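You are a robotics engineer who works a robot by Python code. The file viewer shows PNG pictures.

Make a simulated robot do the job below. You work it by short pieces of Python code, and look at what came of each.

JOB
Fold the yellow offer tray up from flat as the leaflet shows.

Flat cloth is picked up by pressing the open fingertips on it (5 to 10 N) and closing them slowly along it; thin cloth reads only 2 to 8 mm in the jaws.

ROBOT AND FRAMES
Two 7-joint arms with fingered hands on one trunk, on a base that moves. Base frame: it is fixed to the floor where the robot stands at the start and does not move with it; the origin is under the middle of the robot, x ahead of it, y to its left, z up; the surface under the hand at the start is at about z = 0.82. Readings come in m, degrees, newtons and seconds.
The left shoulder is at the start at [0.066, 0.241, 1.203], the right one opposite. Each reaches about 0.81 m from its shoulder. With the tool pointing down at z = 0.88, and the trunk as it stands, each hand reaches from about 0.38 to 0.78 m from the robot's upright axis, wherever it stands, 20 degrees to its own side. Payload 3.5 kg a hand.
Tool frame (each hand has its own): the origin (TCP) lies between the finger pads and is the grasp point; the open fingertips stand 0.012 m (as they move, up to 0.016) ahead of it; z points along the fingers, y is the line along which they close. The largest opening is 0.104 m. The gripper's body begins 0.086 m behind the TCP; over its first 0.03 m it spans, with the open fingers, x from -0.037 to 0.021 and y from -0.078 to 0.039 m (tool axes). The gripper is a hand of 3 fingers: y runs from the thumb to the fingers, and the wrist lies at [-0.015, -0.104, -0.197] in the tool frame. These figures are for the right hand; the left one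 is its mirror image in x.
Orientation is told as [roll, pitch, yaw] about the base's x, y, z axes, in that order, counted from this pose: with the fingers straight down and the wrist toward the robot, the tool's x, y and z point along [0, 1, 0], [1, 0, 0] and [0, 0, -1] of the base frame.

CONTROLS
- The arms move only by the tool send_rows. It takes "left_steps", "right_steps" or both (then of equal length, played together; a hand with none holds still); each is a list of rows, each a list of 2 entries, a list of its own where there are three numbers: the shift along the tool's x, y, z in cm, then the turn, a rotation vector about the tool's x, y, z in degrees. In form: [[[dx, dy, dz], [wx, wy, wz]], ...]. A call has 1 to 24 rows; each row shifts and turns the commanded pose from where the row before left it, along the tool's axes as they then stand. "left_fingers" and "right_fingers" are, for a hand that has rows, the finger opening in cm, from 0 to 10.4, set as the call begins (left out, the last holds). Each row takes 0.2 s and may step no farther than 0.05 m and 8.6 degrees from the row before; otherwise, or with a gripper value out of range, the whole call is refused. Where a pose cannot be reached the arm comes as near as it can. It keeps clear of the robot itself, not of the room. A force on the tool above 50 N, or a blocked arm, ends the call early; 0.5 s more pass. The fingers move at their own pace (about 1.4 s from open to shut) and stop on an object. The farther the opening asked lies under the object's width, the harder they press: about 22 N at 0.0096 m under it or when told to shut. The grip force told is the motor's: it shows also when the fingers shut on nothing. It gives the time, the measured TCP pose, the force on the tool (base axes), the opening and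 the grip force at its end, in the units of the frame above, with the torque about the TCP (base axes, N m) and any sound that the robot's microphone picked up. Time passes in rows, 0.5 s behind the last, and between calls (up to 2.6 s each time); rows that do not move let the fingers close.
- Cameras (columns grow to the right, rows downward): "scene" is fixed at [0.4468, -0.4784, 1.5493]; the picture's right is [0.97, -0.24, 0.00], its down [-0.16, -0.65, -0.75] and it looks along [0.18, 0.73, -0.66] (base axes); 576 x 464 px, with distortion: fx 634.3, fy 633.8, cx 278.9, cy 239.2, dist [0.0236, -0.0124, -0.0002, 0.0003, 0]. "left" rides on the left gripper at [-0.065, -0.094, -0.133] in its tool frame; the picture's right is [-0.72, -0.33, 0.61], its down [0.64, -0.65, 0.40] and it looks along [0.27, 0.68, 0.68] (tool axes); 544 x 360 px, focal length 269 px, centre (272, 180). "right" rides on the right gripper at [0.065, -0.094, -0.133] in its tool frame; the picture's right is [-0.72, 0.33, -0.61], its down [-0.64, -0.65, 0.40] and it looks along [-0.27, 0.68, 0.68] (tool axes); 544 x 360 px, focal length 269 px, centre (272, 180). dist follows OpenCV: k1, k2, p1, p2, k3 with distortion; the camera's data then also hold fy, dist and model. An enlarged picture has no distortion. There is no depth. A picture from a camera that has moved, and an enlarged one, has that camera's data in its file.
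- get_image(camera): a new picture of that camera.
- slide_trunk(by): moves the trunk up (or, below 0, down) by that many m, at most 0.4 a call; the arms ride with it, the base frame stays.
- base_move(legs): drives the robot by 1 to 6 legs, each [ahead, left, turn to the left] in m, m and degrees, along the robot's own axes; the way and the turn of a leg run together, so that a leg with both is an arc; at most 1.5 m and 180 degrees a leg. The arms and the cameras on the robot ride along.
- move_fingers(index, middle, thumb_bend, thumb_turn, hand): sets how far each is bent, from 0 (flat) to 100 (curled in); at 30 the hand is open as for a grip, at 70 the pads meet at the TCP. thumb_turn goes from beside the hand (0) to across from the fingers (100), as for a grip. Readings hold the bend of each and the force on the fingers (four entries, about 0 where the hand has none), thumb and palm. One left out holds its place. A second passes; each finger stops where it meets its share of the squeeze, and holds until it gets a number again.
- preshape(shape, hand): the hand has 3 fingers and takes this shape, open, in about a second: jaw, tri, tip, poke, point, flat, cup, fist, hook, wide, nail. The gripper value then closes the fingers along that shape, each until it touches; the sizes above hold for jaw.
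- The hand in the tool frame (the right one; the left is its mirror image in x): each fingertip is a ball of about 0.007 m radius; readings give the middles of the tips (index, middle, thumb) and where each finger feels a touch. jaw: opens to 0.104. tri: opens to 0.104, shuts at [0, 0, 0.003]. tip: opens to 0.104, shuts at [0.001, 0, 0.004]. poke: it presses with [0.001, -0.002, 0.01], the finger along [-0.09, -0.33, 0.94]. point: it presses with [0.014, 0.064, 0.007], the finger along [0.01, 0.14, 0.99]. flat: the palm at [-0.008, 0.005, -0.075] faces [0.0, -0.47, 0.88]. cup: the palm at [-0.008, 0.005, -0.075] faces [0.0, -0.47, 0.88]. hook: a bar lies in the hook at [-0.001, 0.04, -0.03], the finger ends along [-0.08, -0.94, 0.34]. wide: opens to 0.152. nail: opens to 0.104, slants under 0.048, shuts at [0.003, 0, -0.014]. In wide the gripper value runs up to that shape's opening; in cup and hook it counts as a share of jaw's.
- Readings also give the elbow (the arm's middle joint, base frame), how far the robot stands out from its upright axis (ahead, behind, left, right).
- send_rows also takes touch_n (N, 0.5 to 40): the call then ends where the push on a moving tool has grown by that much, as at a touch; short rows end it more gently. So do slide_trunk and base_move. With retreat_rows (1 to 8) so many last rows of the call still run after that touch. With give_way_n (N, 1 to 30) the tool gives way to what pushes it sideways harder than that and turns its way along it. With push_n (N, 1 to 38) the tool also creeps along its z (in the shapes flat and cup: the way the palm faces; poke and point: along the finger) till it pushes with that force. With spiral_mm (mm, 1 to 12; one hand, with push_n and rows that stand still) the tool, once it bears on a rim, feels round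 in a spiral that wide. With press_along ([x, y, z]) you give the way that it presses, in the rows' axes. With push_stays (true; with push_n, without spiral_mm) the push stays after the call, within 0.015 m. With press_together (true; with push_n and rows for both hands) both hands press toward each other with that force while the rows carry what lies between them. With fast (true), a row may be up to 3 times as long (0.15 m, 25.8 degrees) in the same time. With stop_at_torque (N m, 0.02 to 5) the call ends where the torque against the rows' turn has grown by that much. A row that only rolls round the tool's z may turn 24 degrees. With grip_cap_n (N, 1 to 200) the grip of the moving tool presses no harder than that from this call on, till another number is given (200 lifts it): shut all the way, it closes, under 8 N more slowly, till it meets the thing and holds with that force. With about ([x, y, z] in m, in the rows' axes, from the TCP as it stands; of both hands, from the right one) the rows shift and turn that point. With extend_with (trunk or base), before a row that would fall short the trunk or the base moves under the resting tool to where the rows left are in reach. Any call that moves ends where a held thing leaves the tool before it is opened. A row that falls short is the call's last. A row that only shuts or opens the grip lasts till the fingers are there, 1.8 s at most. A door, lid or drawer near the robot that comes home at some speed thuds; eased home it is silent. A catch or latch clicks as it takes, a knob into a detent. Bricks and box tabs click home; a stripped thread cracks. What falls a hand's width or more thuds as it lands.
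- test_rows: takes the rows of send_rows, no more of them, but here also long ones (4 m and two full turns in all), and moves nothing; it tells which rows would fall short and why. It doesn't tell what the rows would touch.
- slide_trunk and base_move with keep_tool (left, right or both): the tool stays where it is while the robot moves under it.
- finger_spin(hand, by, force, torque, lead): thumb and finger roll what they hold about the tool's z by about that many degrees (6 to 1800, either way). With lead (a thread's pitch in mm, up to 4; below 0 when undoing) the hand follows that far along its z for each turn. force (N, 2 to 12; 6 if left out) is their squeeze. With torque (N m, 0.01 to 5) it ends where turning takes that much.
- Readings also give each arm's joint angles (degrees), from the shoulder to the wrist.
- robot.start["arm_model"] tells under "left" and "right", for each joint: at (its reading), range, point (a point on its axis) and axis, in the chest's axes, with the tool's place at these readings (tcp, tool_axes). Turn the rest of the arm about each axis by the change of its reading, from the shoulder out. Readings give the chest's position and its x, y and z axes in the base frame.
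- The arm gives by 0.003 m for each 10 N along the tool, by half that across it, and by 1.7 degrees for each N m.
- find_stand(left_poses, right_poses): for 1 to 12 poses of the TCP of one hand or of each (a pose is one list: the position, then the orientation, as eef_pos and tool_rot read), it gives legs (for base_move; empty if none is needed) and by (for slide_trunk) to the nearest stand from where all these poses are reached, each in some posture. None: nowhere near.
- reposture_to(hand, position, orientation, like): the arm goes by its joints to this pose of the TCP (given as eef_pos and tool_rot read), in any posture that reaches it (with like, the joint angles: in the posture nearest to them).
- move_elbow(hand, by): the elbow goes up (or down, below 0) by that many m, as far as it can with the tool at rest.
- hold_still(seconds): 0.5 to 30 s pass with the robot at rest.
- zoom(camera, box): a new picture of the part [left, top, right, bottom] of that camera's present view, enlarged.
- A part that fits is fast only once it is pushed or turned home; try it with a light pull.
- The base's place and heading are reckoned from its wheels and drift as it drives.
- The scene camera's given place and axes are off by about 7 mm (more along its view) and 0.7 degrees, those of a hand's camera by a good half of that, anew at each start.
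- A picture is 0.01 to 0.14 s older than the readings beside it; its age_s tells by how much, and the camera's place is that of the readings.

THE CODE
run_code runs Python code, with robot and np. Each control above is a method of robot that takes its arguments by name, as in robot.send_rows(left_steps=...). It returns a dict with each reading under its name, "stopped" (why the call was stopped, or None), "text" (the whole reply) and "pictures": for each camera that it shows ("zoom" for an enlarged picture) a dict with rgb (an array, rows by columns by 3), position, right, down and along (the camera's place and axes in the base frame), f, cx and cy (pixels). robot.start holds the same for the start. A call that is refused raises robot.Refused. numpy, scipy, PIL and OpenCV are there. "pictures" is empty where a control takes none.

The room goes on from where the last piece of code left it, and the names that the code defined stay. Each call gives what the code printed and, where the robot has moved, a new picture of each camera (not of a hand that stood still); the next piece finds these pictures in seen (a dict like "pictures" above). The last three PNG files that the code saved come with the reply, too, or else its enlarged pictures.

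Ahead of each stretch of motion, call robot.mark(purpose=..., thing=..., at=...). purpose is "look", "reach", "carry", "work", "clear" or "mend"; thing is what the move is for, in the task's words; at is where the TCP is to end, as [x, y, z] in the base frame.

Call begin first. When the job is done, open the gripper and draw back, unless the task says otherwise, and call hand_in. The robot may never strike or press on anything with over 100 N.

Request:
begin()

```text
The code runs in /workdir/runs/start0.
t: 0.0
left_eef_pos: [0.3888, 0.4119, 1.1174]
left_tool_rot: [0.1, 0.0, -0.1]
left_contact_force: [0.1, -0.2, 0.2]
left_wrist_torque: [-0.01, 0.05, 0.02]
left_gripper_width: 0.1036
left_grasp_force: 0.1
left_shape: jaw
left_bend: [30.0, 30.0, 30.0, 97.0]
left_finger forces: [0.0, 0.0, 0.0, 0.1, 0.0, 0.0]
left_fingertips: [[-0.0066, 0.0579, 0.0029], [0.0105, 0.0586, 0.0036], [-0.0009, -0.059, 0.0028]]
left_joint angles: [23.6, 67.0, 25.5, 127.5, 74.4, -105.3, 26.2]
left_elbow: [0.1234, 0.5225, 1.1099]
right_eef_pos: [0.408, 0.0433, 1.142]
right_tool_rot: [0.1, 0.1, 0.0]
right_contact_force: [-1.0, 0.3, 0.4]
right_wrist_torque: [0.01, -0.01, 0.02]
right_gripper_width: 0.1039
right_grasp_force: 0.0
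right_shape: jaw
right_bend: [30.0, 30.0, 30.0, 97.0]
right_finger forces: [0.0, 0.0, 0.0, 0.0, 0.0, 0.0]
right_fingertips: [[0.0058, 0.0587, 0.003], [-0.0106, 0.0595, 0.004], [-0.0005, -0.0594, 0.0024]]
right_joint angles: [108.4, 4.4, -72.9, 109.1, -111.1, 111.2, -83.2]
right_elbow: [0.3571, -0.2364, 1.2667]
trunk travel left (down, up): [-0.3, 0.454]
robot x, y, heading: [0.0018, -0.0011, 0.1]
stands out: [0.483, 0.24, 0.596, 0.303]
chest position: [0.0457, 0.0014, 1.2063]
chest axes: [[0.9919, 0.0, -0.1273], [0.0, 1.0, 0.0], [0.1273, 0.0, 0.9919]]
at 0 s; pictures: scene, right, left
```

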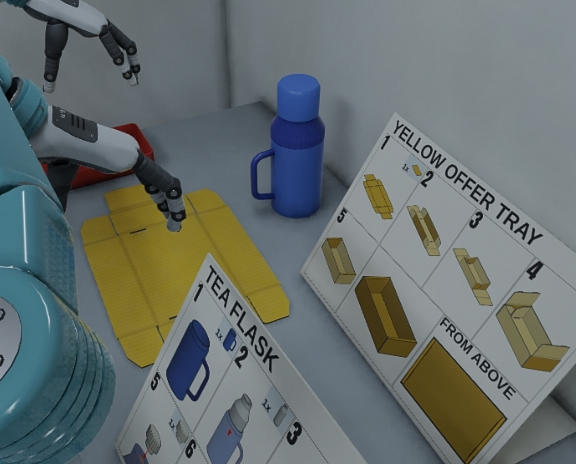

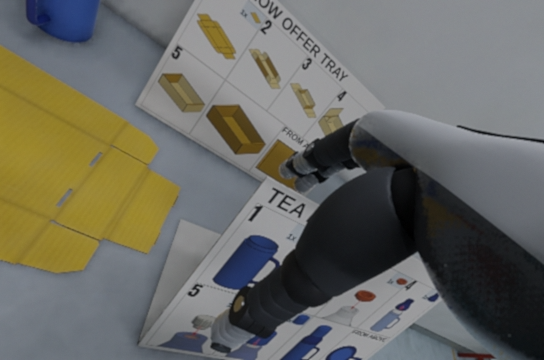

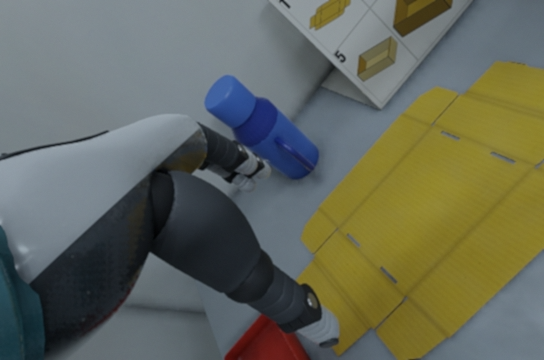

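```python
from PIL import Image
import pickle, os
print(robot.start.keys())
for c,p in robot.start['pictures'].items():
    print(c,{k:(v if k!='rgb' else v.shape) for k,v in p.items()})
def zoom(cam,box,name):
    r=robot.zoom(camera=cam,box=box)
    p=r['pictures']['zoom']
    Image.fromarray(p['rgb']).save(name)
    return p
z1=zoom('scene',[345,130,475,270],'z1.png')
z2=zoom('scene',[430,220,576,390],'z2.png')
z3=zoom('scene',[300,215,440,370],'z3.png')
print(z1['rgb'].shape)
print(robot.start['arm_model'])
```

```text
dict_keys(['stopped', 'text', 't', 'left_eef_pos', 'left_tool_rot', 'left_contact_force', 'left_wrist_torque', 'left_gripper_width', 'left_grasp_force', 'left_shape', 'left_bend', 'left_finger forces', 'left_fingertips', 'left_joint angles', 'left_elbow', 'right_eef_pos', 'right_tool_rot', 'right_contact_force', 'right_wrist_torque', 'right_gripper_width', 'right_grasp_force', 'right_shape', 'right_bend', 'right_finger forces', 'right_fingertips', 'right_joint angles', 'right_elbow', 'trunk travel left (down, up)', 'robot x, y, heading', 'stands out', 'chest position', 'chest axes', 'pictures', 'arm_model'])
scene {'position': array([ 0.4468, -0.4784,  1.5493]), 'right': array([ 0.9711, -0.2386,  0.    ]), 'down': array([-0.1586, -0.6455, -0.7471]), 'along': array([ 0.1783,  0.7255, -0.6647]), 'f': 634.3, 'cx': 278.9, 'cy': 239.2, 'fy': 633.8, 'dist': array([ 0.0236, -0.0124, -0.0002,  0.0003,  0.    ]), 'model': 'radial', 'age_s': 0.044, 'rgb': (464, 576, 3)}
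right {'position': array([0.3119, 0.108 , 1.2754]), 'right': array([ 0.3263, -0.7191,  0.6135]), 'down': array([-0.6522, -0.6411, -0.4046]), 'along': array([ 0.6842, -0.2681, -0.6782]), 'f': 269.0, 'cx': 272.0, 'cy': 180.0, 'age_s': 0.033, 'rgb': (360, 544, 3)}
left {'position': array([0.2944, 0.3474, 1.2498]), 'right': array([-0.3255, -0.72  , -0.6129]), 'down': array([-0.6534,  0.6398, -0.4047]), 'along': array([ 0.6835,  0.2688, -0.6786]), 'f': 269.0, 'cx': 272.0, 'cy': 180.0, 'age_s': 0.044, 'rgb': (360, 544, 3)}
(461, 576, 3)
{'left': {'at': [23.64, 66.98, 25.5, 127.46, 74.44, -105.29, 26.21], 'range': [[-66.0, 170.0], [-23.0, 147.0], [-147.0, 147.0], [2.0, 144.0], [-164.0, 164.0], [-115.0, 115.0], [-172.0, 172.0]], 'point': [[0.02, 0.1735, 0.0], [0.02, 0.2405, 0.0], [0.0342, 0.3238, -0.0324], [0.0865, 0.5229, -0.0872], [0.1405, 0.5089, -0.012], [0.2228, 0.4282, 0.1381], [0.2612, 0.4282, 0.0988]], 'axis': [[0.0, -1.0, 0.0], [0.9161, 0.0, 0.401], [-0.1568, -0.9204, 0.3582], [0.7275, -0.353, -0.5883], [-0.4348, 0.4261, -0.7933], [-0.3161, -0.8971, -0.3086], [-0.6987, 0.0, 0.7155]], 'slides': [False, False, False, False, False, False, False], 'tcp': [0.3515, 0.4131, -0.0442], 'tool_axes': [[0.0001, 1.0, 0.0], [0.9919, 0.0, 0.1274], [0.1274, 0.0, -0.9919]]}, 'right': {'at': [108.39, 4.4, -72.94, 109.09, -111.12, 111.2, -83.21], 'range': [[-66.0, 170.0], [-23.0, 147.0], [-147.0, 147.0], [2.0, 144.0], [-164.0, 164.0], [-115.0, 115.0], [-172.0, 172.0]], 'point': [[0.02, -0.1735, 0.0], [0.02, -0.2405, 0.0], [0.1056, -0.2475, 0.0285], [0.3047, -0.2363, 0.1036], [0.3007, -0.1469, 0.1311], [0.238, 0.0284, 0.1656], [0.2764, 0.0284, 0.1263]], 'axis': [[0.0, -1.0, 0.0], [0.3155, 0.0, -0.9489], [0.9461, -0.0767, 0.3146], [-0.323, -0.2925, 0.9], [-0.3311, 0.9259, 0.1821], [-0.7106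, -0.1177, -0.6937], [0.6986, 0.0, -0.7155]], 'slides': [False, False, False, False, False, False, False], 'tcp': [0.3667, 0.0435, -0.0167], 'tool_axes': [[0.0003, 1.0, 0.0004], [0.9919, -0.0004, 0.1273], [0.1273, 0.0003, -0.9919]]}}
at 0 s; pictures: z1.png, z2.png, z3.png
```

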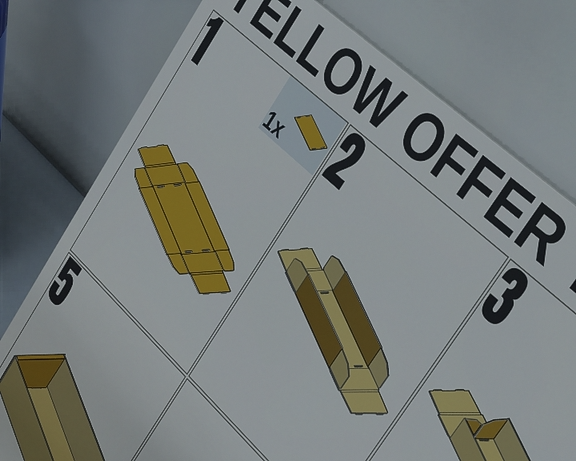

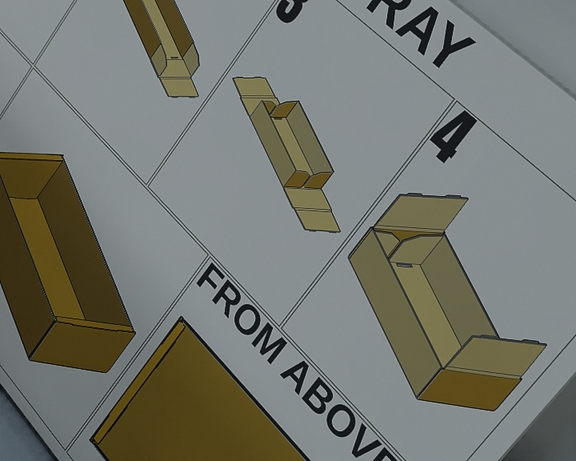

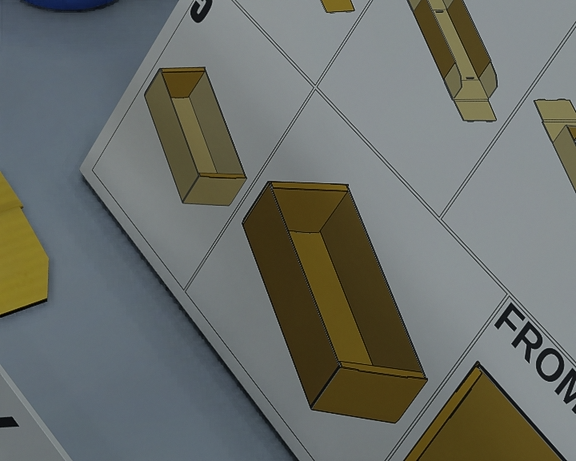

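```python
zs=zoom('scene',[70,170,310,380],'z1.png')
zl=zoom('left',[270,40,544,360],'z2.png')
zr=zoom('right',[0,30,230,290],'z3.png')
for p in (zs,zl,zr): print({k:(v if k!='rgb' else v.shape) for k,v in p.items()})
```

```text
{'position': array([ 0.4468, -0.4784,  1.5493]), 'right': array([ 0.9711, -0.2386,  0.    ]), 'down': array([-0.1586, -0.6455, -0.7471]), 'along': array([ 0.1783,  0.7255, -0.6647]), 'f': 1392.3, 'cx': 482.5, 'cy': 151.8, 'age_s': 0.044, 'rgb': (461, 576, 3)}
{'position': array([0.2944, 0.3474, 1.2498]), 'right': array([-0.3255, -0.72  , -0.6129]), 'down': array([-0.6534,  0.6398, -0.4047]), 'along': array([ 0.6835,  0.2688, -0.6786]), 'f': 302.6, 'cx': 238.0, 'cy': 157.5, 'age_s': 0.044, 'rgb': (360, 544, 3)}
{'position': array([0.3119, 0.108 , 1.2754]), 'right': array([ 0.3263, -0.7191,  0.6135]), 'down': array([-0.6522, -0.6411, -0.4046]), 'along': array([ 0.6842, -0.2681, -0.6782]), 'f': 372.4, 'cx': 376.6, 'cy': 207.7, 'age_s': 0.033, 'rgb': (360, 544, 3)}
at 0 s; pictures: z1.png, z2.png, z3.png
```

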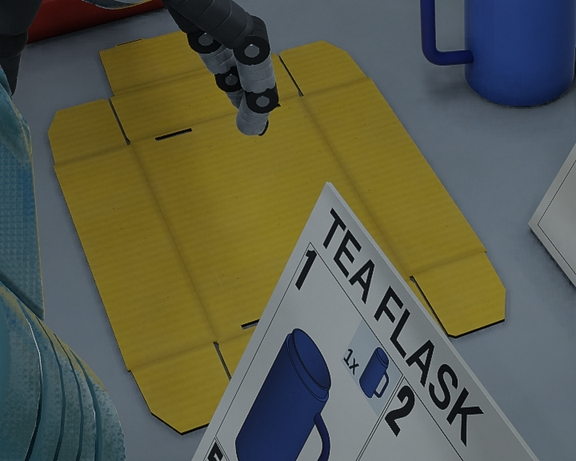

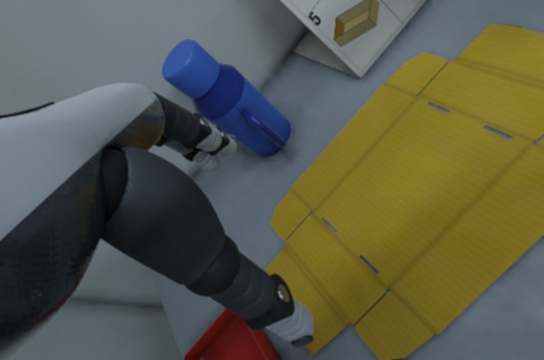

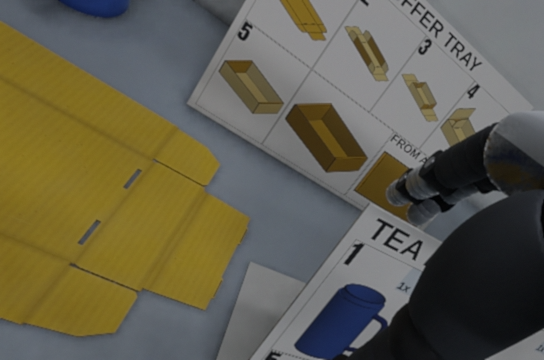

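```python
import cv2
from PIL import ImageDraw
def proj(p,P):
    P=np.asarray(P,float); d=P-p['position']
    x=d@p['right']; y=d@p['down']; z=d@p['along']
    a=x/z; b=y/z
    if 'dist' in p and p.get('dist') is not None:
        k1,k2,p1,p2,k3=p['dist']; r2=a*a+b*b; s=1+k1*r2+k2*r2*r2+k3*r2**3
        a,b=a*s+2*p1*a*b+p2*(r2+2*a*a), b*s+p1*(r2+2*b*b)+2*p2*a*b
    return np.stack([p['f']*a+p['cx'],p.get('fy',p['f'])*b+p['cy']],-1), z
def ray(p,u,v):
    a=(u-p['cx'])/p['f']; b=(v-p['cy'])/p.get('fy',p['f'])
    if p.get('dist') is not None:
        pt=cv2.undistortPoints(np.array([[[a,b]]],float),np.eye(3),np.array(p['dist']))[0,0]; a,b=pt
    d=a*p['right']+b*p['down']+p['along']; return d/np.linalg.norm(d)
def onz(p,u,v,z):
    d=ray(p,u,v); return p['position']+d*(z-p['position'][2])/d[2]
def tri(obs):
    A=np.zeros((3,3)); b=np.zeros(3)
    for p,u,v in obs:
        d=ray(p,u,v); M=np.eye(3)-np.outer(d,d); A+=M; b+=M@p['position']
    X=np.linalg.solve(A,b)
    return X,[float(np.linalg.norm(np.cross(X-p['position'],ray(p,u,v)))) for p,u,v in obs]
def topview(ps,z,xr=(0.3,0.85),yr=(-0.15,0.6),res=0.0007,grid=0.05):
    xs=np.arange(xr[1],xr[0],-res); ys=np.arange(yr[1],yr[0],-res)
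    X,Y=np.meshgrid(xs,ys,indexing='ij'); P=np.stack([X,Y,np.full_like(X,z)],-1)
    out=np.zeros(X.shape+(3,),np.uint8)
    for p in ps:
        uv,zz=proj(p,P); h,w=p['rgb'].shape[:2]
        m=(uv[...,0]>=0)&(uv[...,0]<=w-1)&(uv[...,1]>=0)&(uv[...,1]<=h-1)&(zz>0)
        im=cv2.remap(p['rgb'],uv[...,0].astype(np.float32),uv[...,1].astype(np.float32),cv2.INTER_LINEAR)
        out[m]=im[m]
    out=np.clip(out.astype(float)*1.4,0,255).astype(np.uint8)
    I=Image.fromarray(out); D=ImageDraw.Draw(I)
    if grid:
        for x in np.arange(np.ceil(xr[0]/grid)*grid,xr[1],grid):
            r=(xr[1]-x)/res; D.text((0,r-5),'%.2f'%x,fill=(255,0,0))
            for y in np.arange(np.ceil(yr[0]/grid)*grid,yr[1],grid):
                c=(yr[1]-y)/res; D.line([c-3,r,c+3,r],fill=(255,0,0)); D.line([c,r-3,c,r+3],fill=(255,0,0))
        for y in np.arange(np.ceil(yr[0]/grid)*grid,yr[1],grid):
            c=(yr[1]-y)/res; D.text((c-10,0),'%.2f'%y,fill=(255,0,0))
    return I
def tiles(cam,boxes):
    return [robot.zoom(camera=cam,box=list(b))['pictures']['zoom'] for b in boxes]
P0=robot.start['pictures']
TS=tiles('scene',[(x,y,x+125,y+100) for x in (70,180) for y in (175,270)])
TL=tiles('left',[(x,y,x+136,y+90) for x in (285,408) for y in (45,120,195,270)])
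TR=tiles('right',[(x,y,x+136,y+90) for x in (0,60) for y in (40,120,195)])
topview([P0['scene']]+TS,0.822).save('ts.png')
topview([P0['left']]+TL,0.822).save('tl.png')
topview([P0['right']]+TR,0.822).save('tr.png')
```

```text
at 0 s; pictures: ts.png, tl.png, tr.png
```

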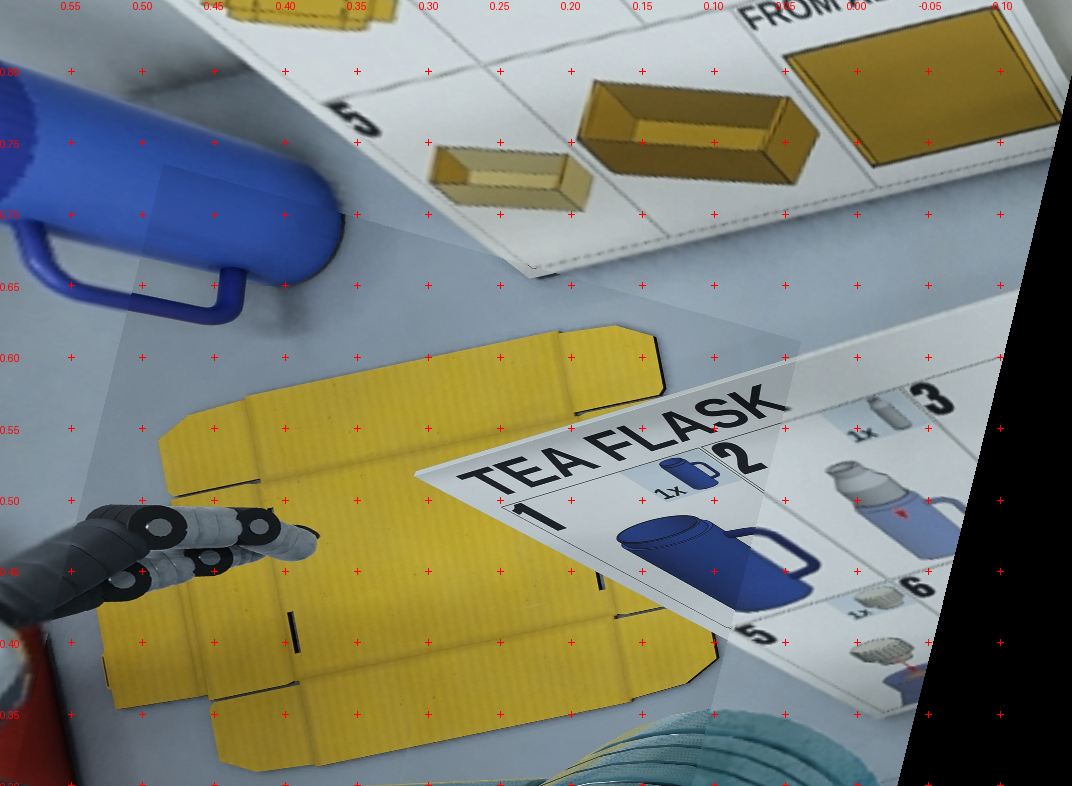

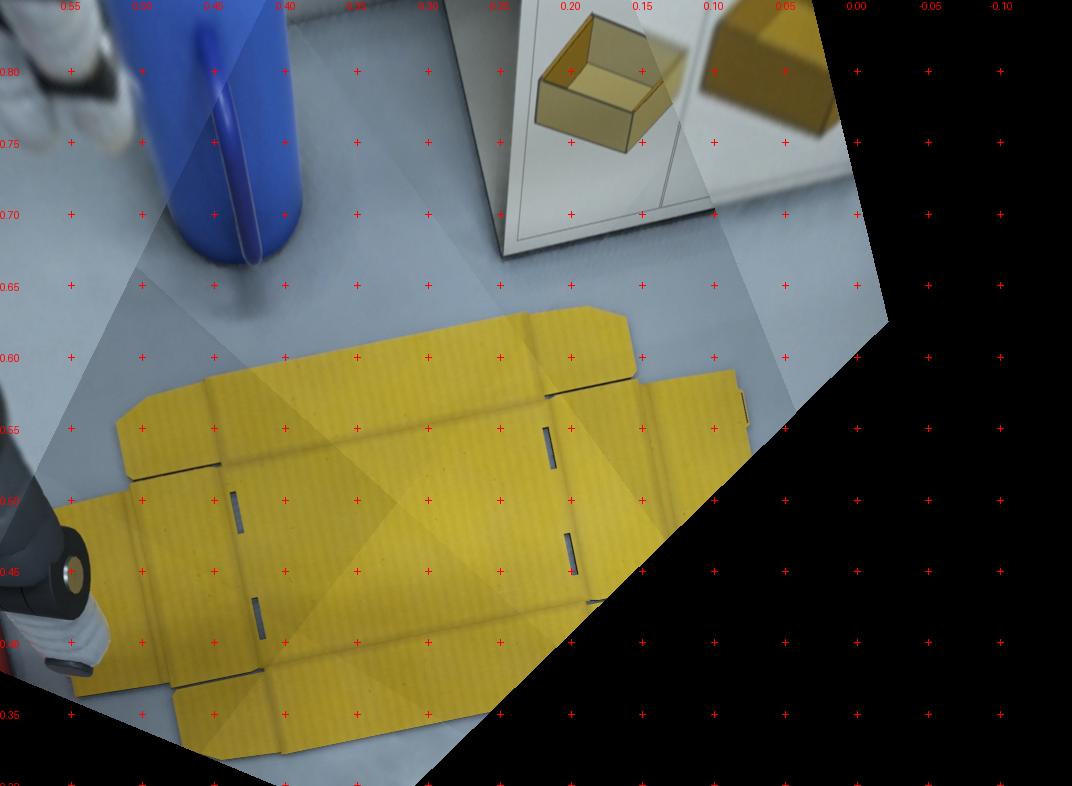

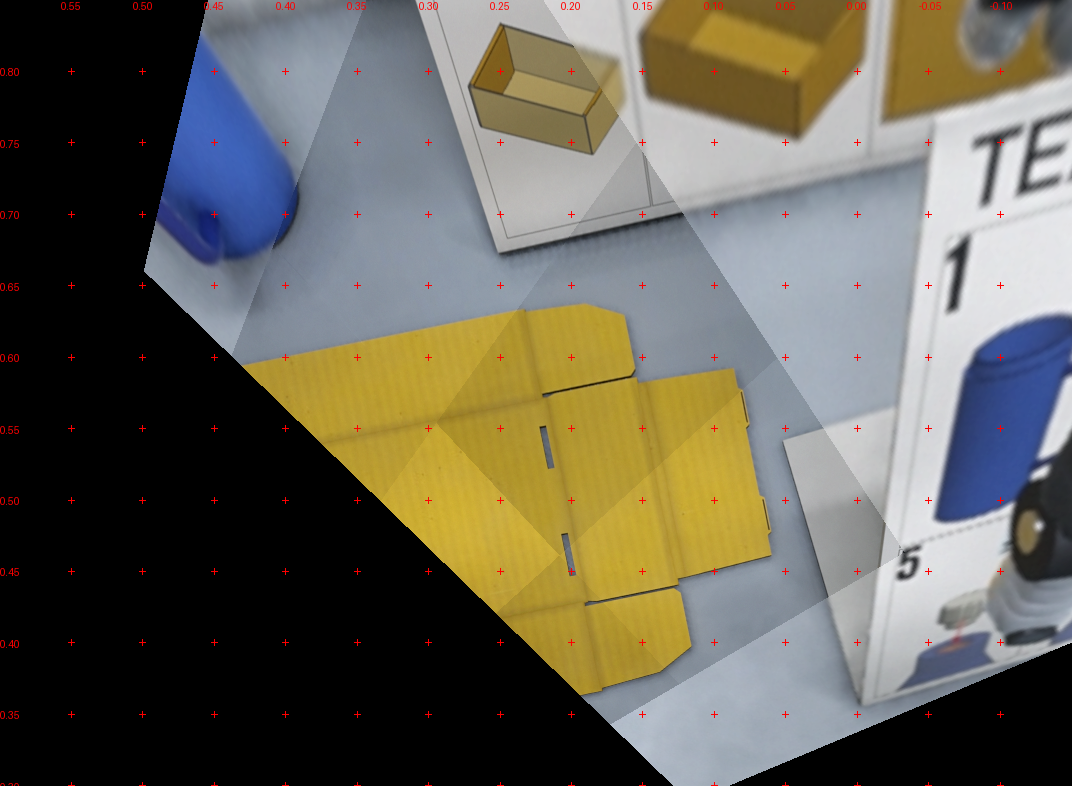

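```python
class BF:
    def __init__(s,c,ang,z=0.822):
        s.c=np.array([c[0],c[1],z]); a=np.radians(ang); s.ang=ang
        s.u=np.array([np.sin(a),-np.cos(a),0]); s.v=np.array([np.cos(a),np.sin(a),0]); s.w=np.array([0,0,1.])
        s.R=np.stack([s.u,s.v,s.w],1)
    def W(s,p): return s.c+np.asarray(p,float)@s.R.T
    def B(s,p): return (np.asarray(p,float)-s.c)@s.R
B=BF((0.477,0.317),12.0)
def boxview(ps,B,w=0.0,ur=(-0.27,0.27),vr=(-0.16,0.16),res=0.0004,grid=0.02,gain=1.4):
    us=np.arange(ur[0],ur[1],res); vs=np.arange(vr[1],vr[0],-res)
    V,U=np.meshgrid(vs,us,indexing='ij'); P=B.W(np.stack([U,V,np.full_like(U,w)],-1))
    out=np.zeros(U.shape+(3,),np.uint8)
    for p in ps:
        uv,zz=proj(p,P); h,ww=p['rgb'].shape[:2]
        m=(uv[...,0]>=0)&(uv[...,0]<=ww-1)&(uv[...,1]>=0)&(uv[...,1]<=h-1)&(zz>0)
        im=cv2.remap(p['rgb'],uv[...,0].astype(np.float32),uv[...,1].astype(np.float32),cv2.INTER_LINEAR)
        out[m]=im[m]
    out=np.clip(out.astype(float)*gain,0,255).astype(np.uint8)
    I=Image.fromarray(out); D=ImageDraw.Draw(I)
    if grid:
        for v in np.arange(np.ceil(vr[0]/grid)*grid,vr[1],grid):
            r=(vr[1]-v)/res; D.text((0,r-5),'%d'%round(v*1000),fill=(255,0,0))
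            for u in np.arange(np.ceil(ur[0]/grid)*grid,ur[1],grid):
                c=(u-ur[0])/res; D.line([c-2,r,c+2,r],fill=(255,0,0)); D.line([c,r-2,c,r+2],fill=(255,0,0))
        for u in np.arange(np.ceil(ur[0]/grid)*grid,ur[1],grid):
            c=(u-ur[0])/res; D.text((c-10,0),'%d'%round(u*1000),fill=(255,0,0))
    return I
boxview([P0['left']]+TL,B).save('tl.png')
boxview([P0['right']]+TR,B).save('tr.png')
boxview([P0['scene']]+TS,B,ur=(-0.25,0.29),vr=(-0.18,0.14)).save('ts.png')
```

```text
at 0 s; pictures: tl.png, tr.png, ts.png
```

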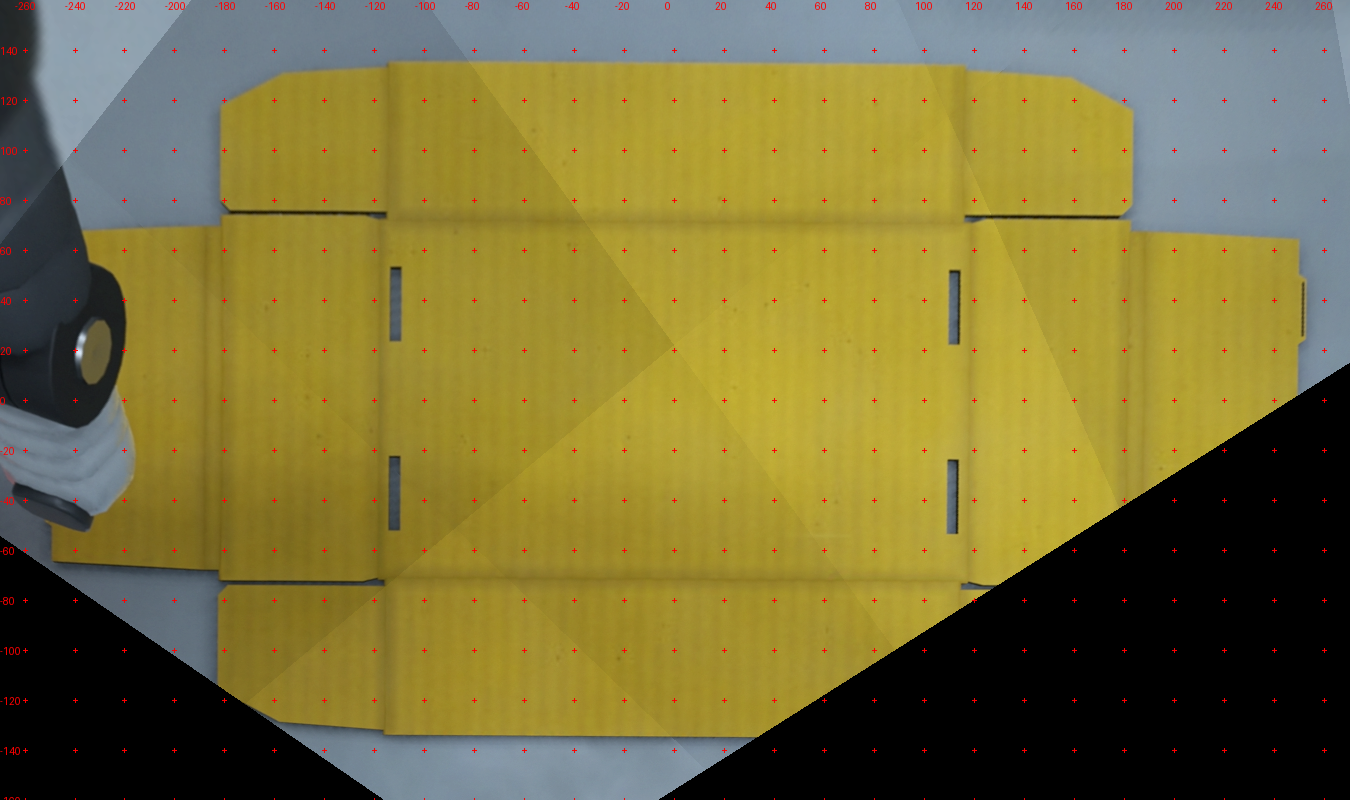

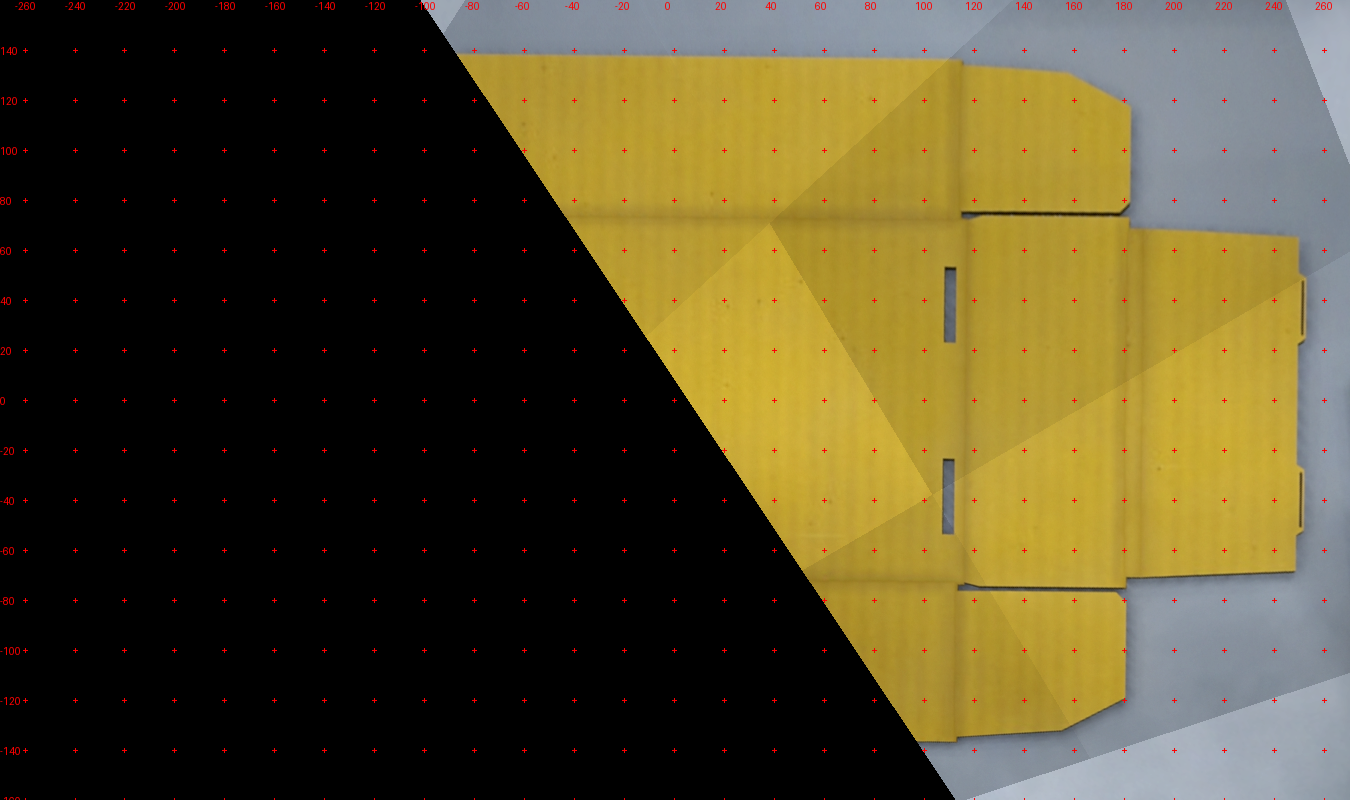

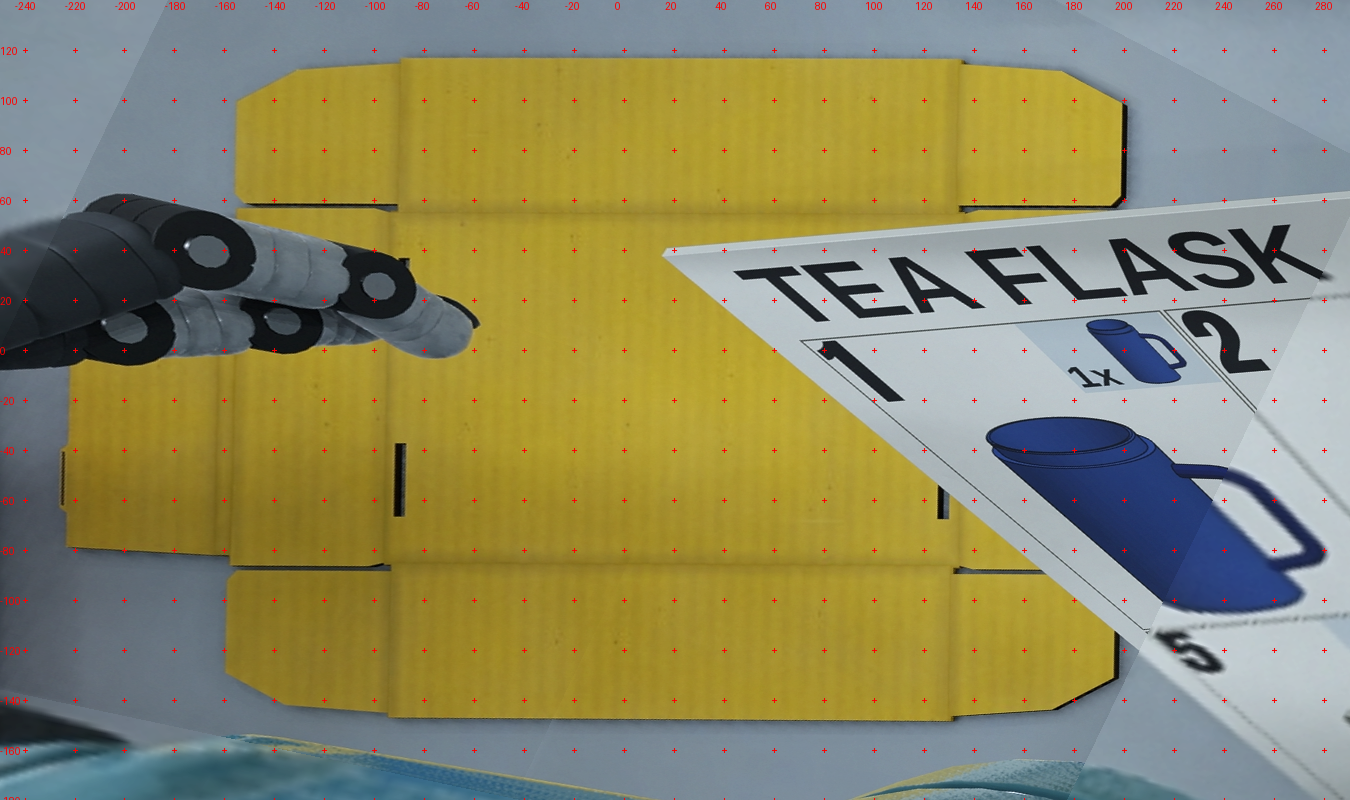

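```python
a=zoom('scene',[0,0,290,232],'z1.png')
b=zoom('scene',[130,165,215,240],'z2.png')
c=zoom('scene',[20,20,160,110],'z3.png')
```

```text
at 0 s; pictures: z1.png, z2.png, z3.png
```

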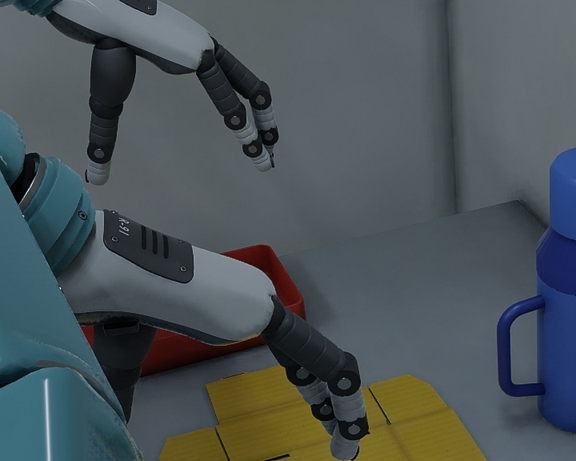

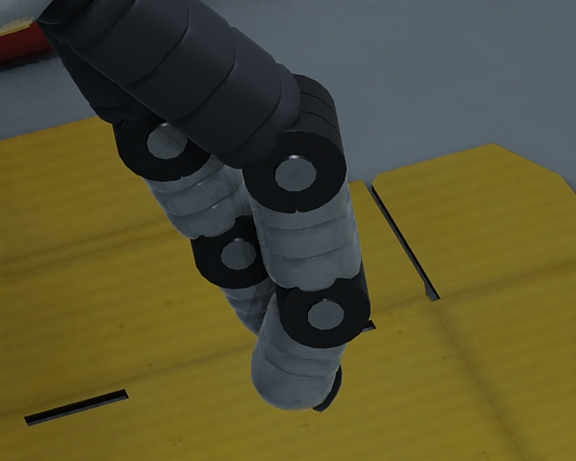

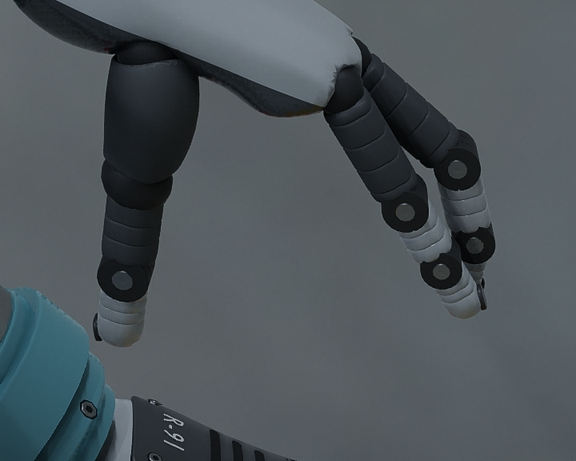

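```python
def big(p,name,s=2,gain=1.3):
    im=np.clip(p['rgb'].astype(float)*gain,0,255).astype(np.uint8)
    Image.fromarray(im).resize((im.shape[1]*s,im.shape[0]*s),Image.LANCZOS).save(name)
big(P0['scene'],'b1.png'); big(P0['left'],'b2.png'); big(P0['right'],'b3.png')
```

```text
at 0 s; pictures: b1.png, b2.png, b3.png
```

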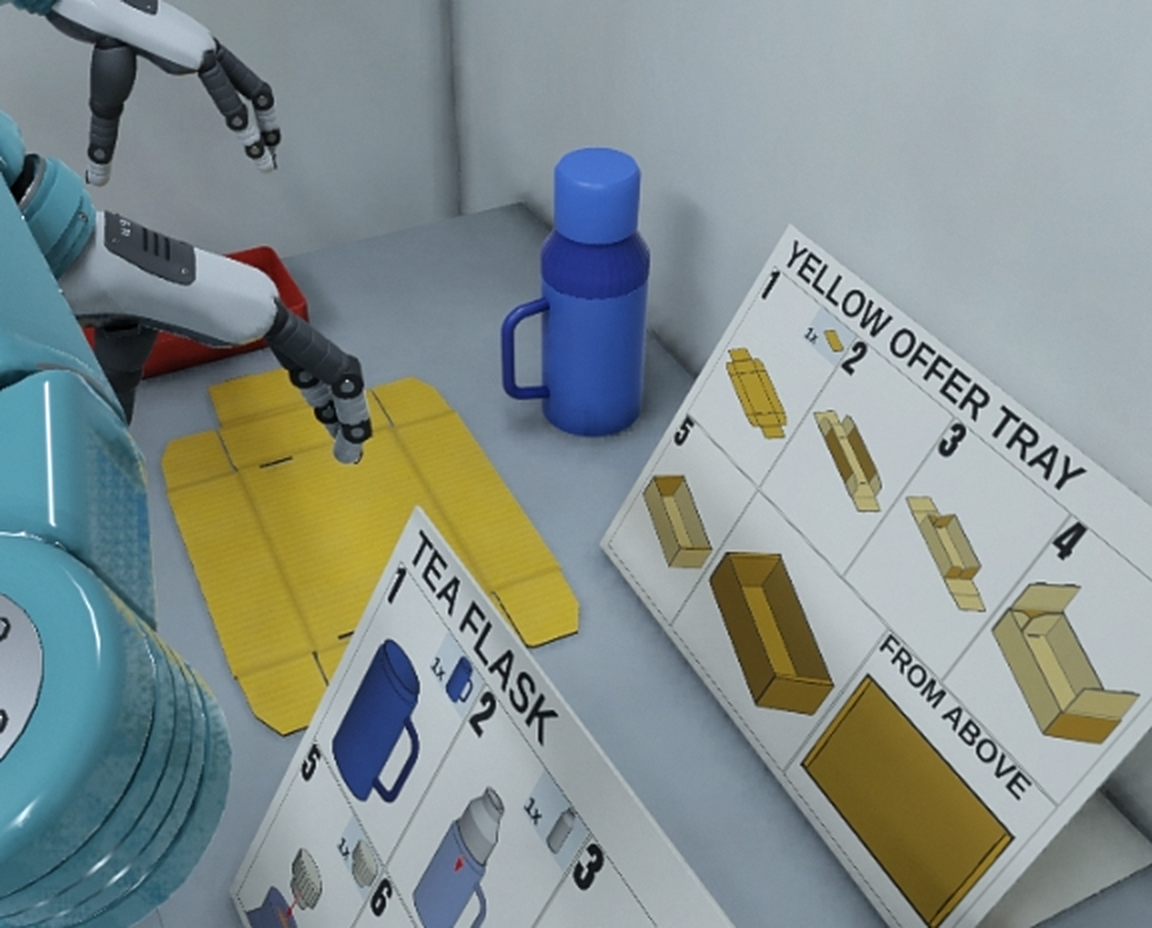

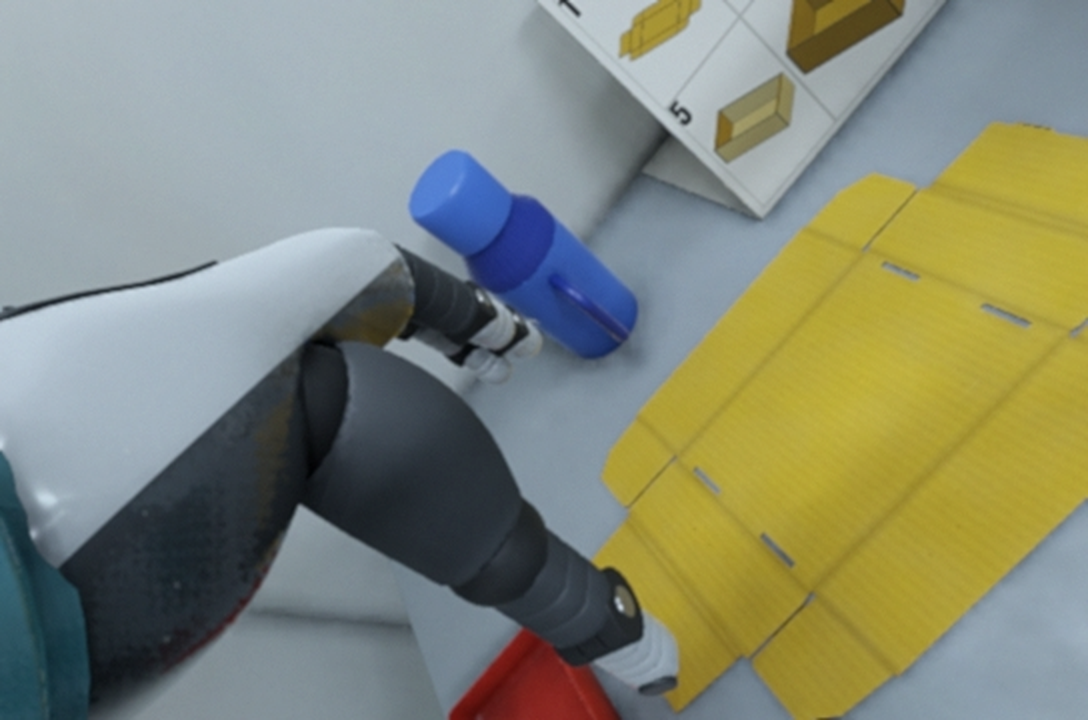

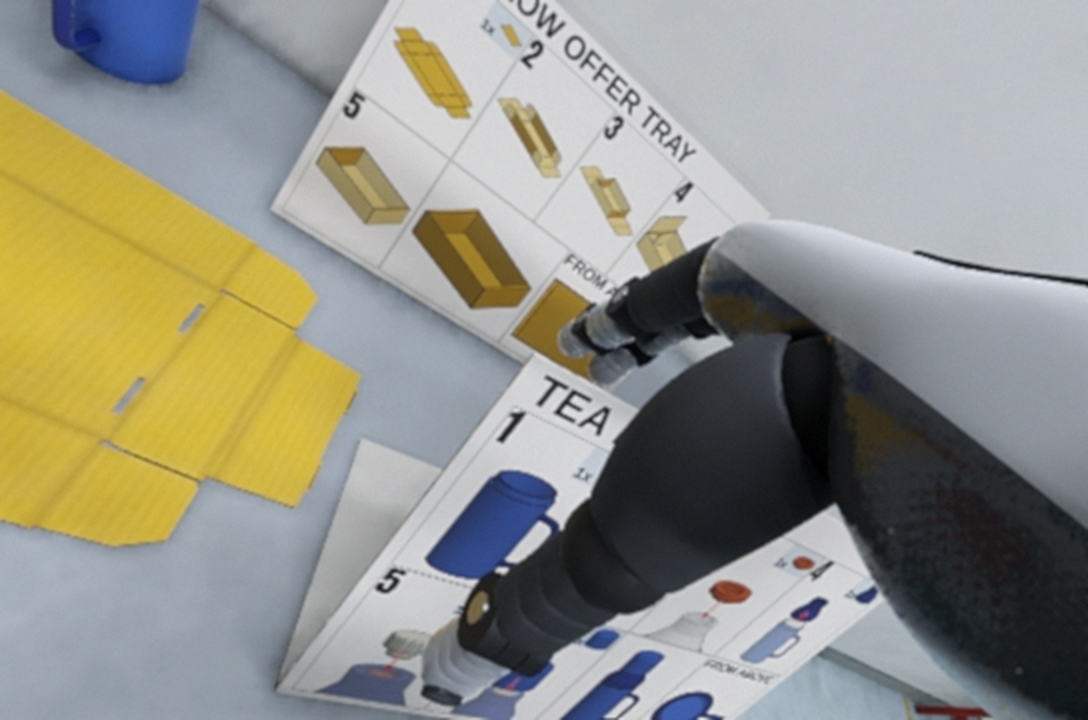

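```python
from scipy.spatial.transform import Rotation as Rot
from scipy.optimize import least_squares
R0=np.array([[0,1,0],[1,0,0],[0,0,-1.]]).T
def Rtool(rpy): return Rot.from_euler('xyz',rpy,degrees=True).as_matrix()@R0
def rpy_of(R): return Rot.from_matrix(R@R0.T).as_euler('xyz',degrees=True)
S=robot.start
def tips(r,h):
    R=Rtool(r[h+'_tool_rot']); return np.array(r[h+'_eef_pos'])+np.array(r[h+'_fingertips'])@R.T
print(tips(S,'left'),tips(S,'right'))
# correspondences: (scene-rectified px) <-> (hand-cam box coords mm)
def spx(c,r): return B.W([-0.25+c*0.0004,0.14-r*0.0004,0])
cor=[((402,58),(-114.5,135.5)),((962,60),(116,135)),((389,717),(-116,-133)),((954,720),(113,-135.5)),((400,443),(-111.5,-22.3)),((399,516),(-112,-51.7)),((67,546),(-248.5,-64.5)),((1122,102),(183,116.5)),((237,101),(-181.5,118.5)),((943,519),(110.5,-53))]
sc=P0['scene']
obsP=[B.W([b[0]/1000,b[1]/1000,0]) for a,b in cor]; obsU=[proj(sc,spx(*a))[0] for a,b in cor]
def adj(p,x):
    q=dict(p); R=Rot.from_rotvec(x[3:6]).as_matrix(); q['position']=p['position']+x[:3]
    for k in('right','down','along'): q[k]=R@p[k]
    return q
def zpx(z,u,v): # zoom px-> scene px
    return proj(sc,z['position']+ray(z,u,v))[0]
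tl_=tips(S,'left'); tr_=tips(S,'right')
ext=[(tl_[2],zpx(c,121,326)),(tl_[0],zpx(c,462,301)),(tr_[1],zpx(b,292,375))]
def res(x):
    q=adj(sc,x); r=[]
    for P,U in zip(obsP,obsU): r+=list(proj(q,P+[0,0,x[6]])[0]-U)
    for P,U in ext: r+=list((proj(q,P)[0]-U)*0.7)
    r+=list(x[:3]/0.008*0.5)+list(x[3:6]/0.01*0.5)+[x[6]/0.005*0.5]
    return r
s=least_squares(res,np.zeros(7)); print(s.x,np.round(s.fun,1))
SX=s.x[:6].copy()
def fix(p): return adj(p,SX)
scf=fix(sc); L=P0['left']; Rr=P0['right']
print('tea top-left',tri([(scf,209,253),(Rr,268,176)]))
print('tea bot-left',tri([(scf,115,446),(Rr,139,345)]))
print('tray leaflet bl',tri([(scf,301,272),(Rr,136,104),(L,381,109)]))
print('flask top',tri([(scf,299,84),(L,222,93)]))
for n,(u,v) in dict(tl=(395,113)).items(): print(n,[onz(scf,u,v,z) for z in (1.05,1.08,1.1)])
print('table corner',onz(scf,261,101,0.82),onz(scf,140,128,0.82),onz(scf,345,186,0.82))
print('red',tri([(scf,134,123),(L,262,315)]),onz(scf,72,188,0.82),onz(scf,150,169,0.82))
print('table left edge',onz(L,200,290,.82),onz(L,222,355,.82))
print('wall floor', onz(L,130,305,0),onz(L,205,312,0))
print('handle',tri([(scf,254,165),(L,279,139)]))
```

```text
[[0.4466884  0.40520403 1.11448849]
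 [0.44741825 0.42230397 1.11381833]
 [0.32979853 0.41110786 1.11459843]] [[0.46669469 0.04910523 1.13890768]
 [0.4674929  0.032707   1.13787766]
 [0.3485959  0.04280419 1.13970281]]
[ 0.00258644  0.00200089  0.00664778  0.00780296 -0.0109638   0.00018361
 -0.00120745] [-0.2 -0.   0.3 -0.1  0.5 -0.3 -0.6 -1.2  0.1  0.4  0.3  0.2 -0.1  0.2
 -0.   0.7  0.2  0.1  0.3  0.  -0.7  0.2 -0.8 -0.1  0.5  0.1  0.2  0.1
  0.4  0.4 -0.5  0.  -0.1]
tea top-left (array([0.50164837, 0.03966784, 1.08764974]), [0.00010601713462203212, 0.00010601713462188014])
tea bot-left (array([ 0.35723486, -0.00407331,  0.82443732]), [0.0003015522729489058, 0.0003015522729489122])
tray leaflet bl (array([0.67166464, 0.24865897, 0.82512294]), [0.0007125418257917044, 0.0024782432292166996, 0.0019413110438180937])
flask top (array([0.71035258, 0.43354127, 1.06396362]), [0.002993562454996544, 0.0029935624549962065])
tl [array([0.84231819, 0.33839779, 1.05      ]), array([0.81901944, 0.29008468, 1.08      ]), array([0.80348693, 0.25787595, 1.1       ])]
table corner [0.73407392 0.83209026 0.82      ] [0.44857028 0.77341819 0.82      ] [0.82073823 0.46641109 0.82      ]
red (array([0.43337819, 0.57299909, 0.94375376]), [0.007982272452663799, 0.0079822724526638]) [0.30378695 0.57975972 0.82      ] [0.45565598 0.61054903 0.82      ]
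table left edge [0.61257915 0.8044393  0.82      ] [0.45995782 0.77247457 0.82      ]
wall floor [1.56394713 2.52470188 0.        ] [1.06019271 1.66197495 0.        ]
handle (array([0.63553863, 0.40980119, 0.95294895]), [0.015459834227141667, 0.015459834227141683])
at 0 s; pictures: none, as the robot has not moved
```

```python
B=BF((0.477,0.317),11.8)
for n,P in dict(e1=onz(Rr,412,326,.82),e2=onz(Rr,455,349,.82),e3=onz(scf,80,455,.82),red1=onz(scf,72,188,0.82),red2=onz(scf,150,169,0.82),redtop=onz(scf,134,123,0.88),redtop2=onz(scf,153,152,0.88),redL=onz(L,262,315,0.88),redL2=onz(L,310,358,0.88),teatop=[0.5016,0.0397,1.088],teabl=[0.357,-0.004,.82],teasup=onz(Rr,180,220,.82),flask=[0.710,0.4335,1.06],rob=[0,0,0]).items(): print(n,np.round(B.B(P),3))
def Rb(yaw=0,tilt=0,side=0,Bx=None):
    """tool orientation: yaw about vertical from box-v; tilt>0 swings the fingers toward tool +y; side>0 swings them toward tool +x"""
    Bx=Bx or B
    return Rot.from_euler('z',Bx.ang+yaw,degrees=True).as_matrix()@R0@Rot.from_euler('x',-tilt,degrees=True).as_matrix()@Rot.from_euler('y',side,degrees=True).as_matrix()
def pose(p,**k): return list(np.round(B.W(p),4))+list(np.round(rpy_of(Rb(**k)),1))
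rp=[pose((0.03,-0.11,0.02),tilt=20),pose((0.03,0.115,0.02),tilt=-20),pose((0.22,-0.05,0.02),tilt=20),pose((0.117,0,0.04),yaw=90),pose((0.05,0,0.01),yaw=50),pose((0.17,0.08,0.04))]
lp=[pose((-0.06,0,0.01),yaw=-60),pose((-0.23,-0.05,0.02),tilt=20),pose((-0.117,0,0.04),yaw=-90),pose((-0.17,0.08,0.04))]
print(rp)
r=robot.find_stand(left_poses=[[float(x) for x in p] for p in lp],right_poses=[[float(x) for x in p] for p in rp]); print(r['text'])
a=zoom('right',[380,270,544,360],'z1.png')
a=zoom('scene',[30,60,75,100],'z2.png')
a=zoom('scene',[105,50,155,92],'z3.png')
```

```text
e1 [ 1.014  0.022 -0.002]
e2 [ 1.265  0.016 -0.002]
e3 [ 0.28  -0.225 -0.002]
red1 [-0.293 -0.116 -0.002]
red2 [-0.292  0.039 -0.002]
redtop [-0.377  0.039  0.058]
redtop2 [-0.258  0.042  0.058]
redL [-0.295  0.037  0.058]
redL2 [-0.259 -0.057  0.058]
teatop [ 0.276 -0.033  0.266]
teabl [ 0.29  -0.183 -0.002]
teasup [ 0.273  0.008 -0.002]
flask [-0.066  0.252  0.238]
rob [ 0.213 -0.532 -0.822]
[[np.float64(0.3755), np.float64(0.2651), np.float64(0.842), np.float64(-0.0), np.float64(-20.0), np.float64(11.8)], [np.float64(0.5957), np.float64(0.3112), np.float64(0.842), np.float64(0.0), np.float64(20.0), np.float64(11.8)], [np.float64(0.473), np.float64(0.0914), np.float64(0.842), np.float64(-0.0), np.float64(-20.0), np.float64(11.8)], [np.float64(0.5009), np.float64(0.2025), np.float64(0.862), np.float64(0.0), np.float64(0.0), np.float64(101.8)], [np.float64(0.4872), np.float64(0.2681), np.float64(0.832), np.float64(0.0), np.float64(0.0), np.float64(61.8)], [np.float64(0.5901), np.float64(0.167), np.float64(0.862), np.float64(0.0), np.float64(0.0), np.float64(11.8)]]
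legs: [[0.15, 0.075, 0.0], [0.0, 0.0, 30.0]]
by: 0.1
at 0 s; pictures: scene, z1.png, z2.png, z3.png
```

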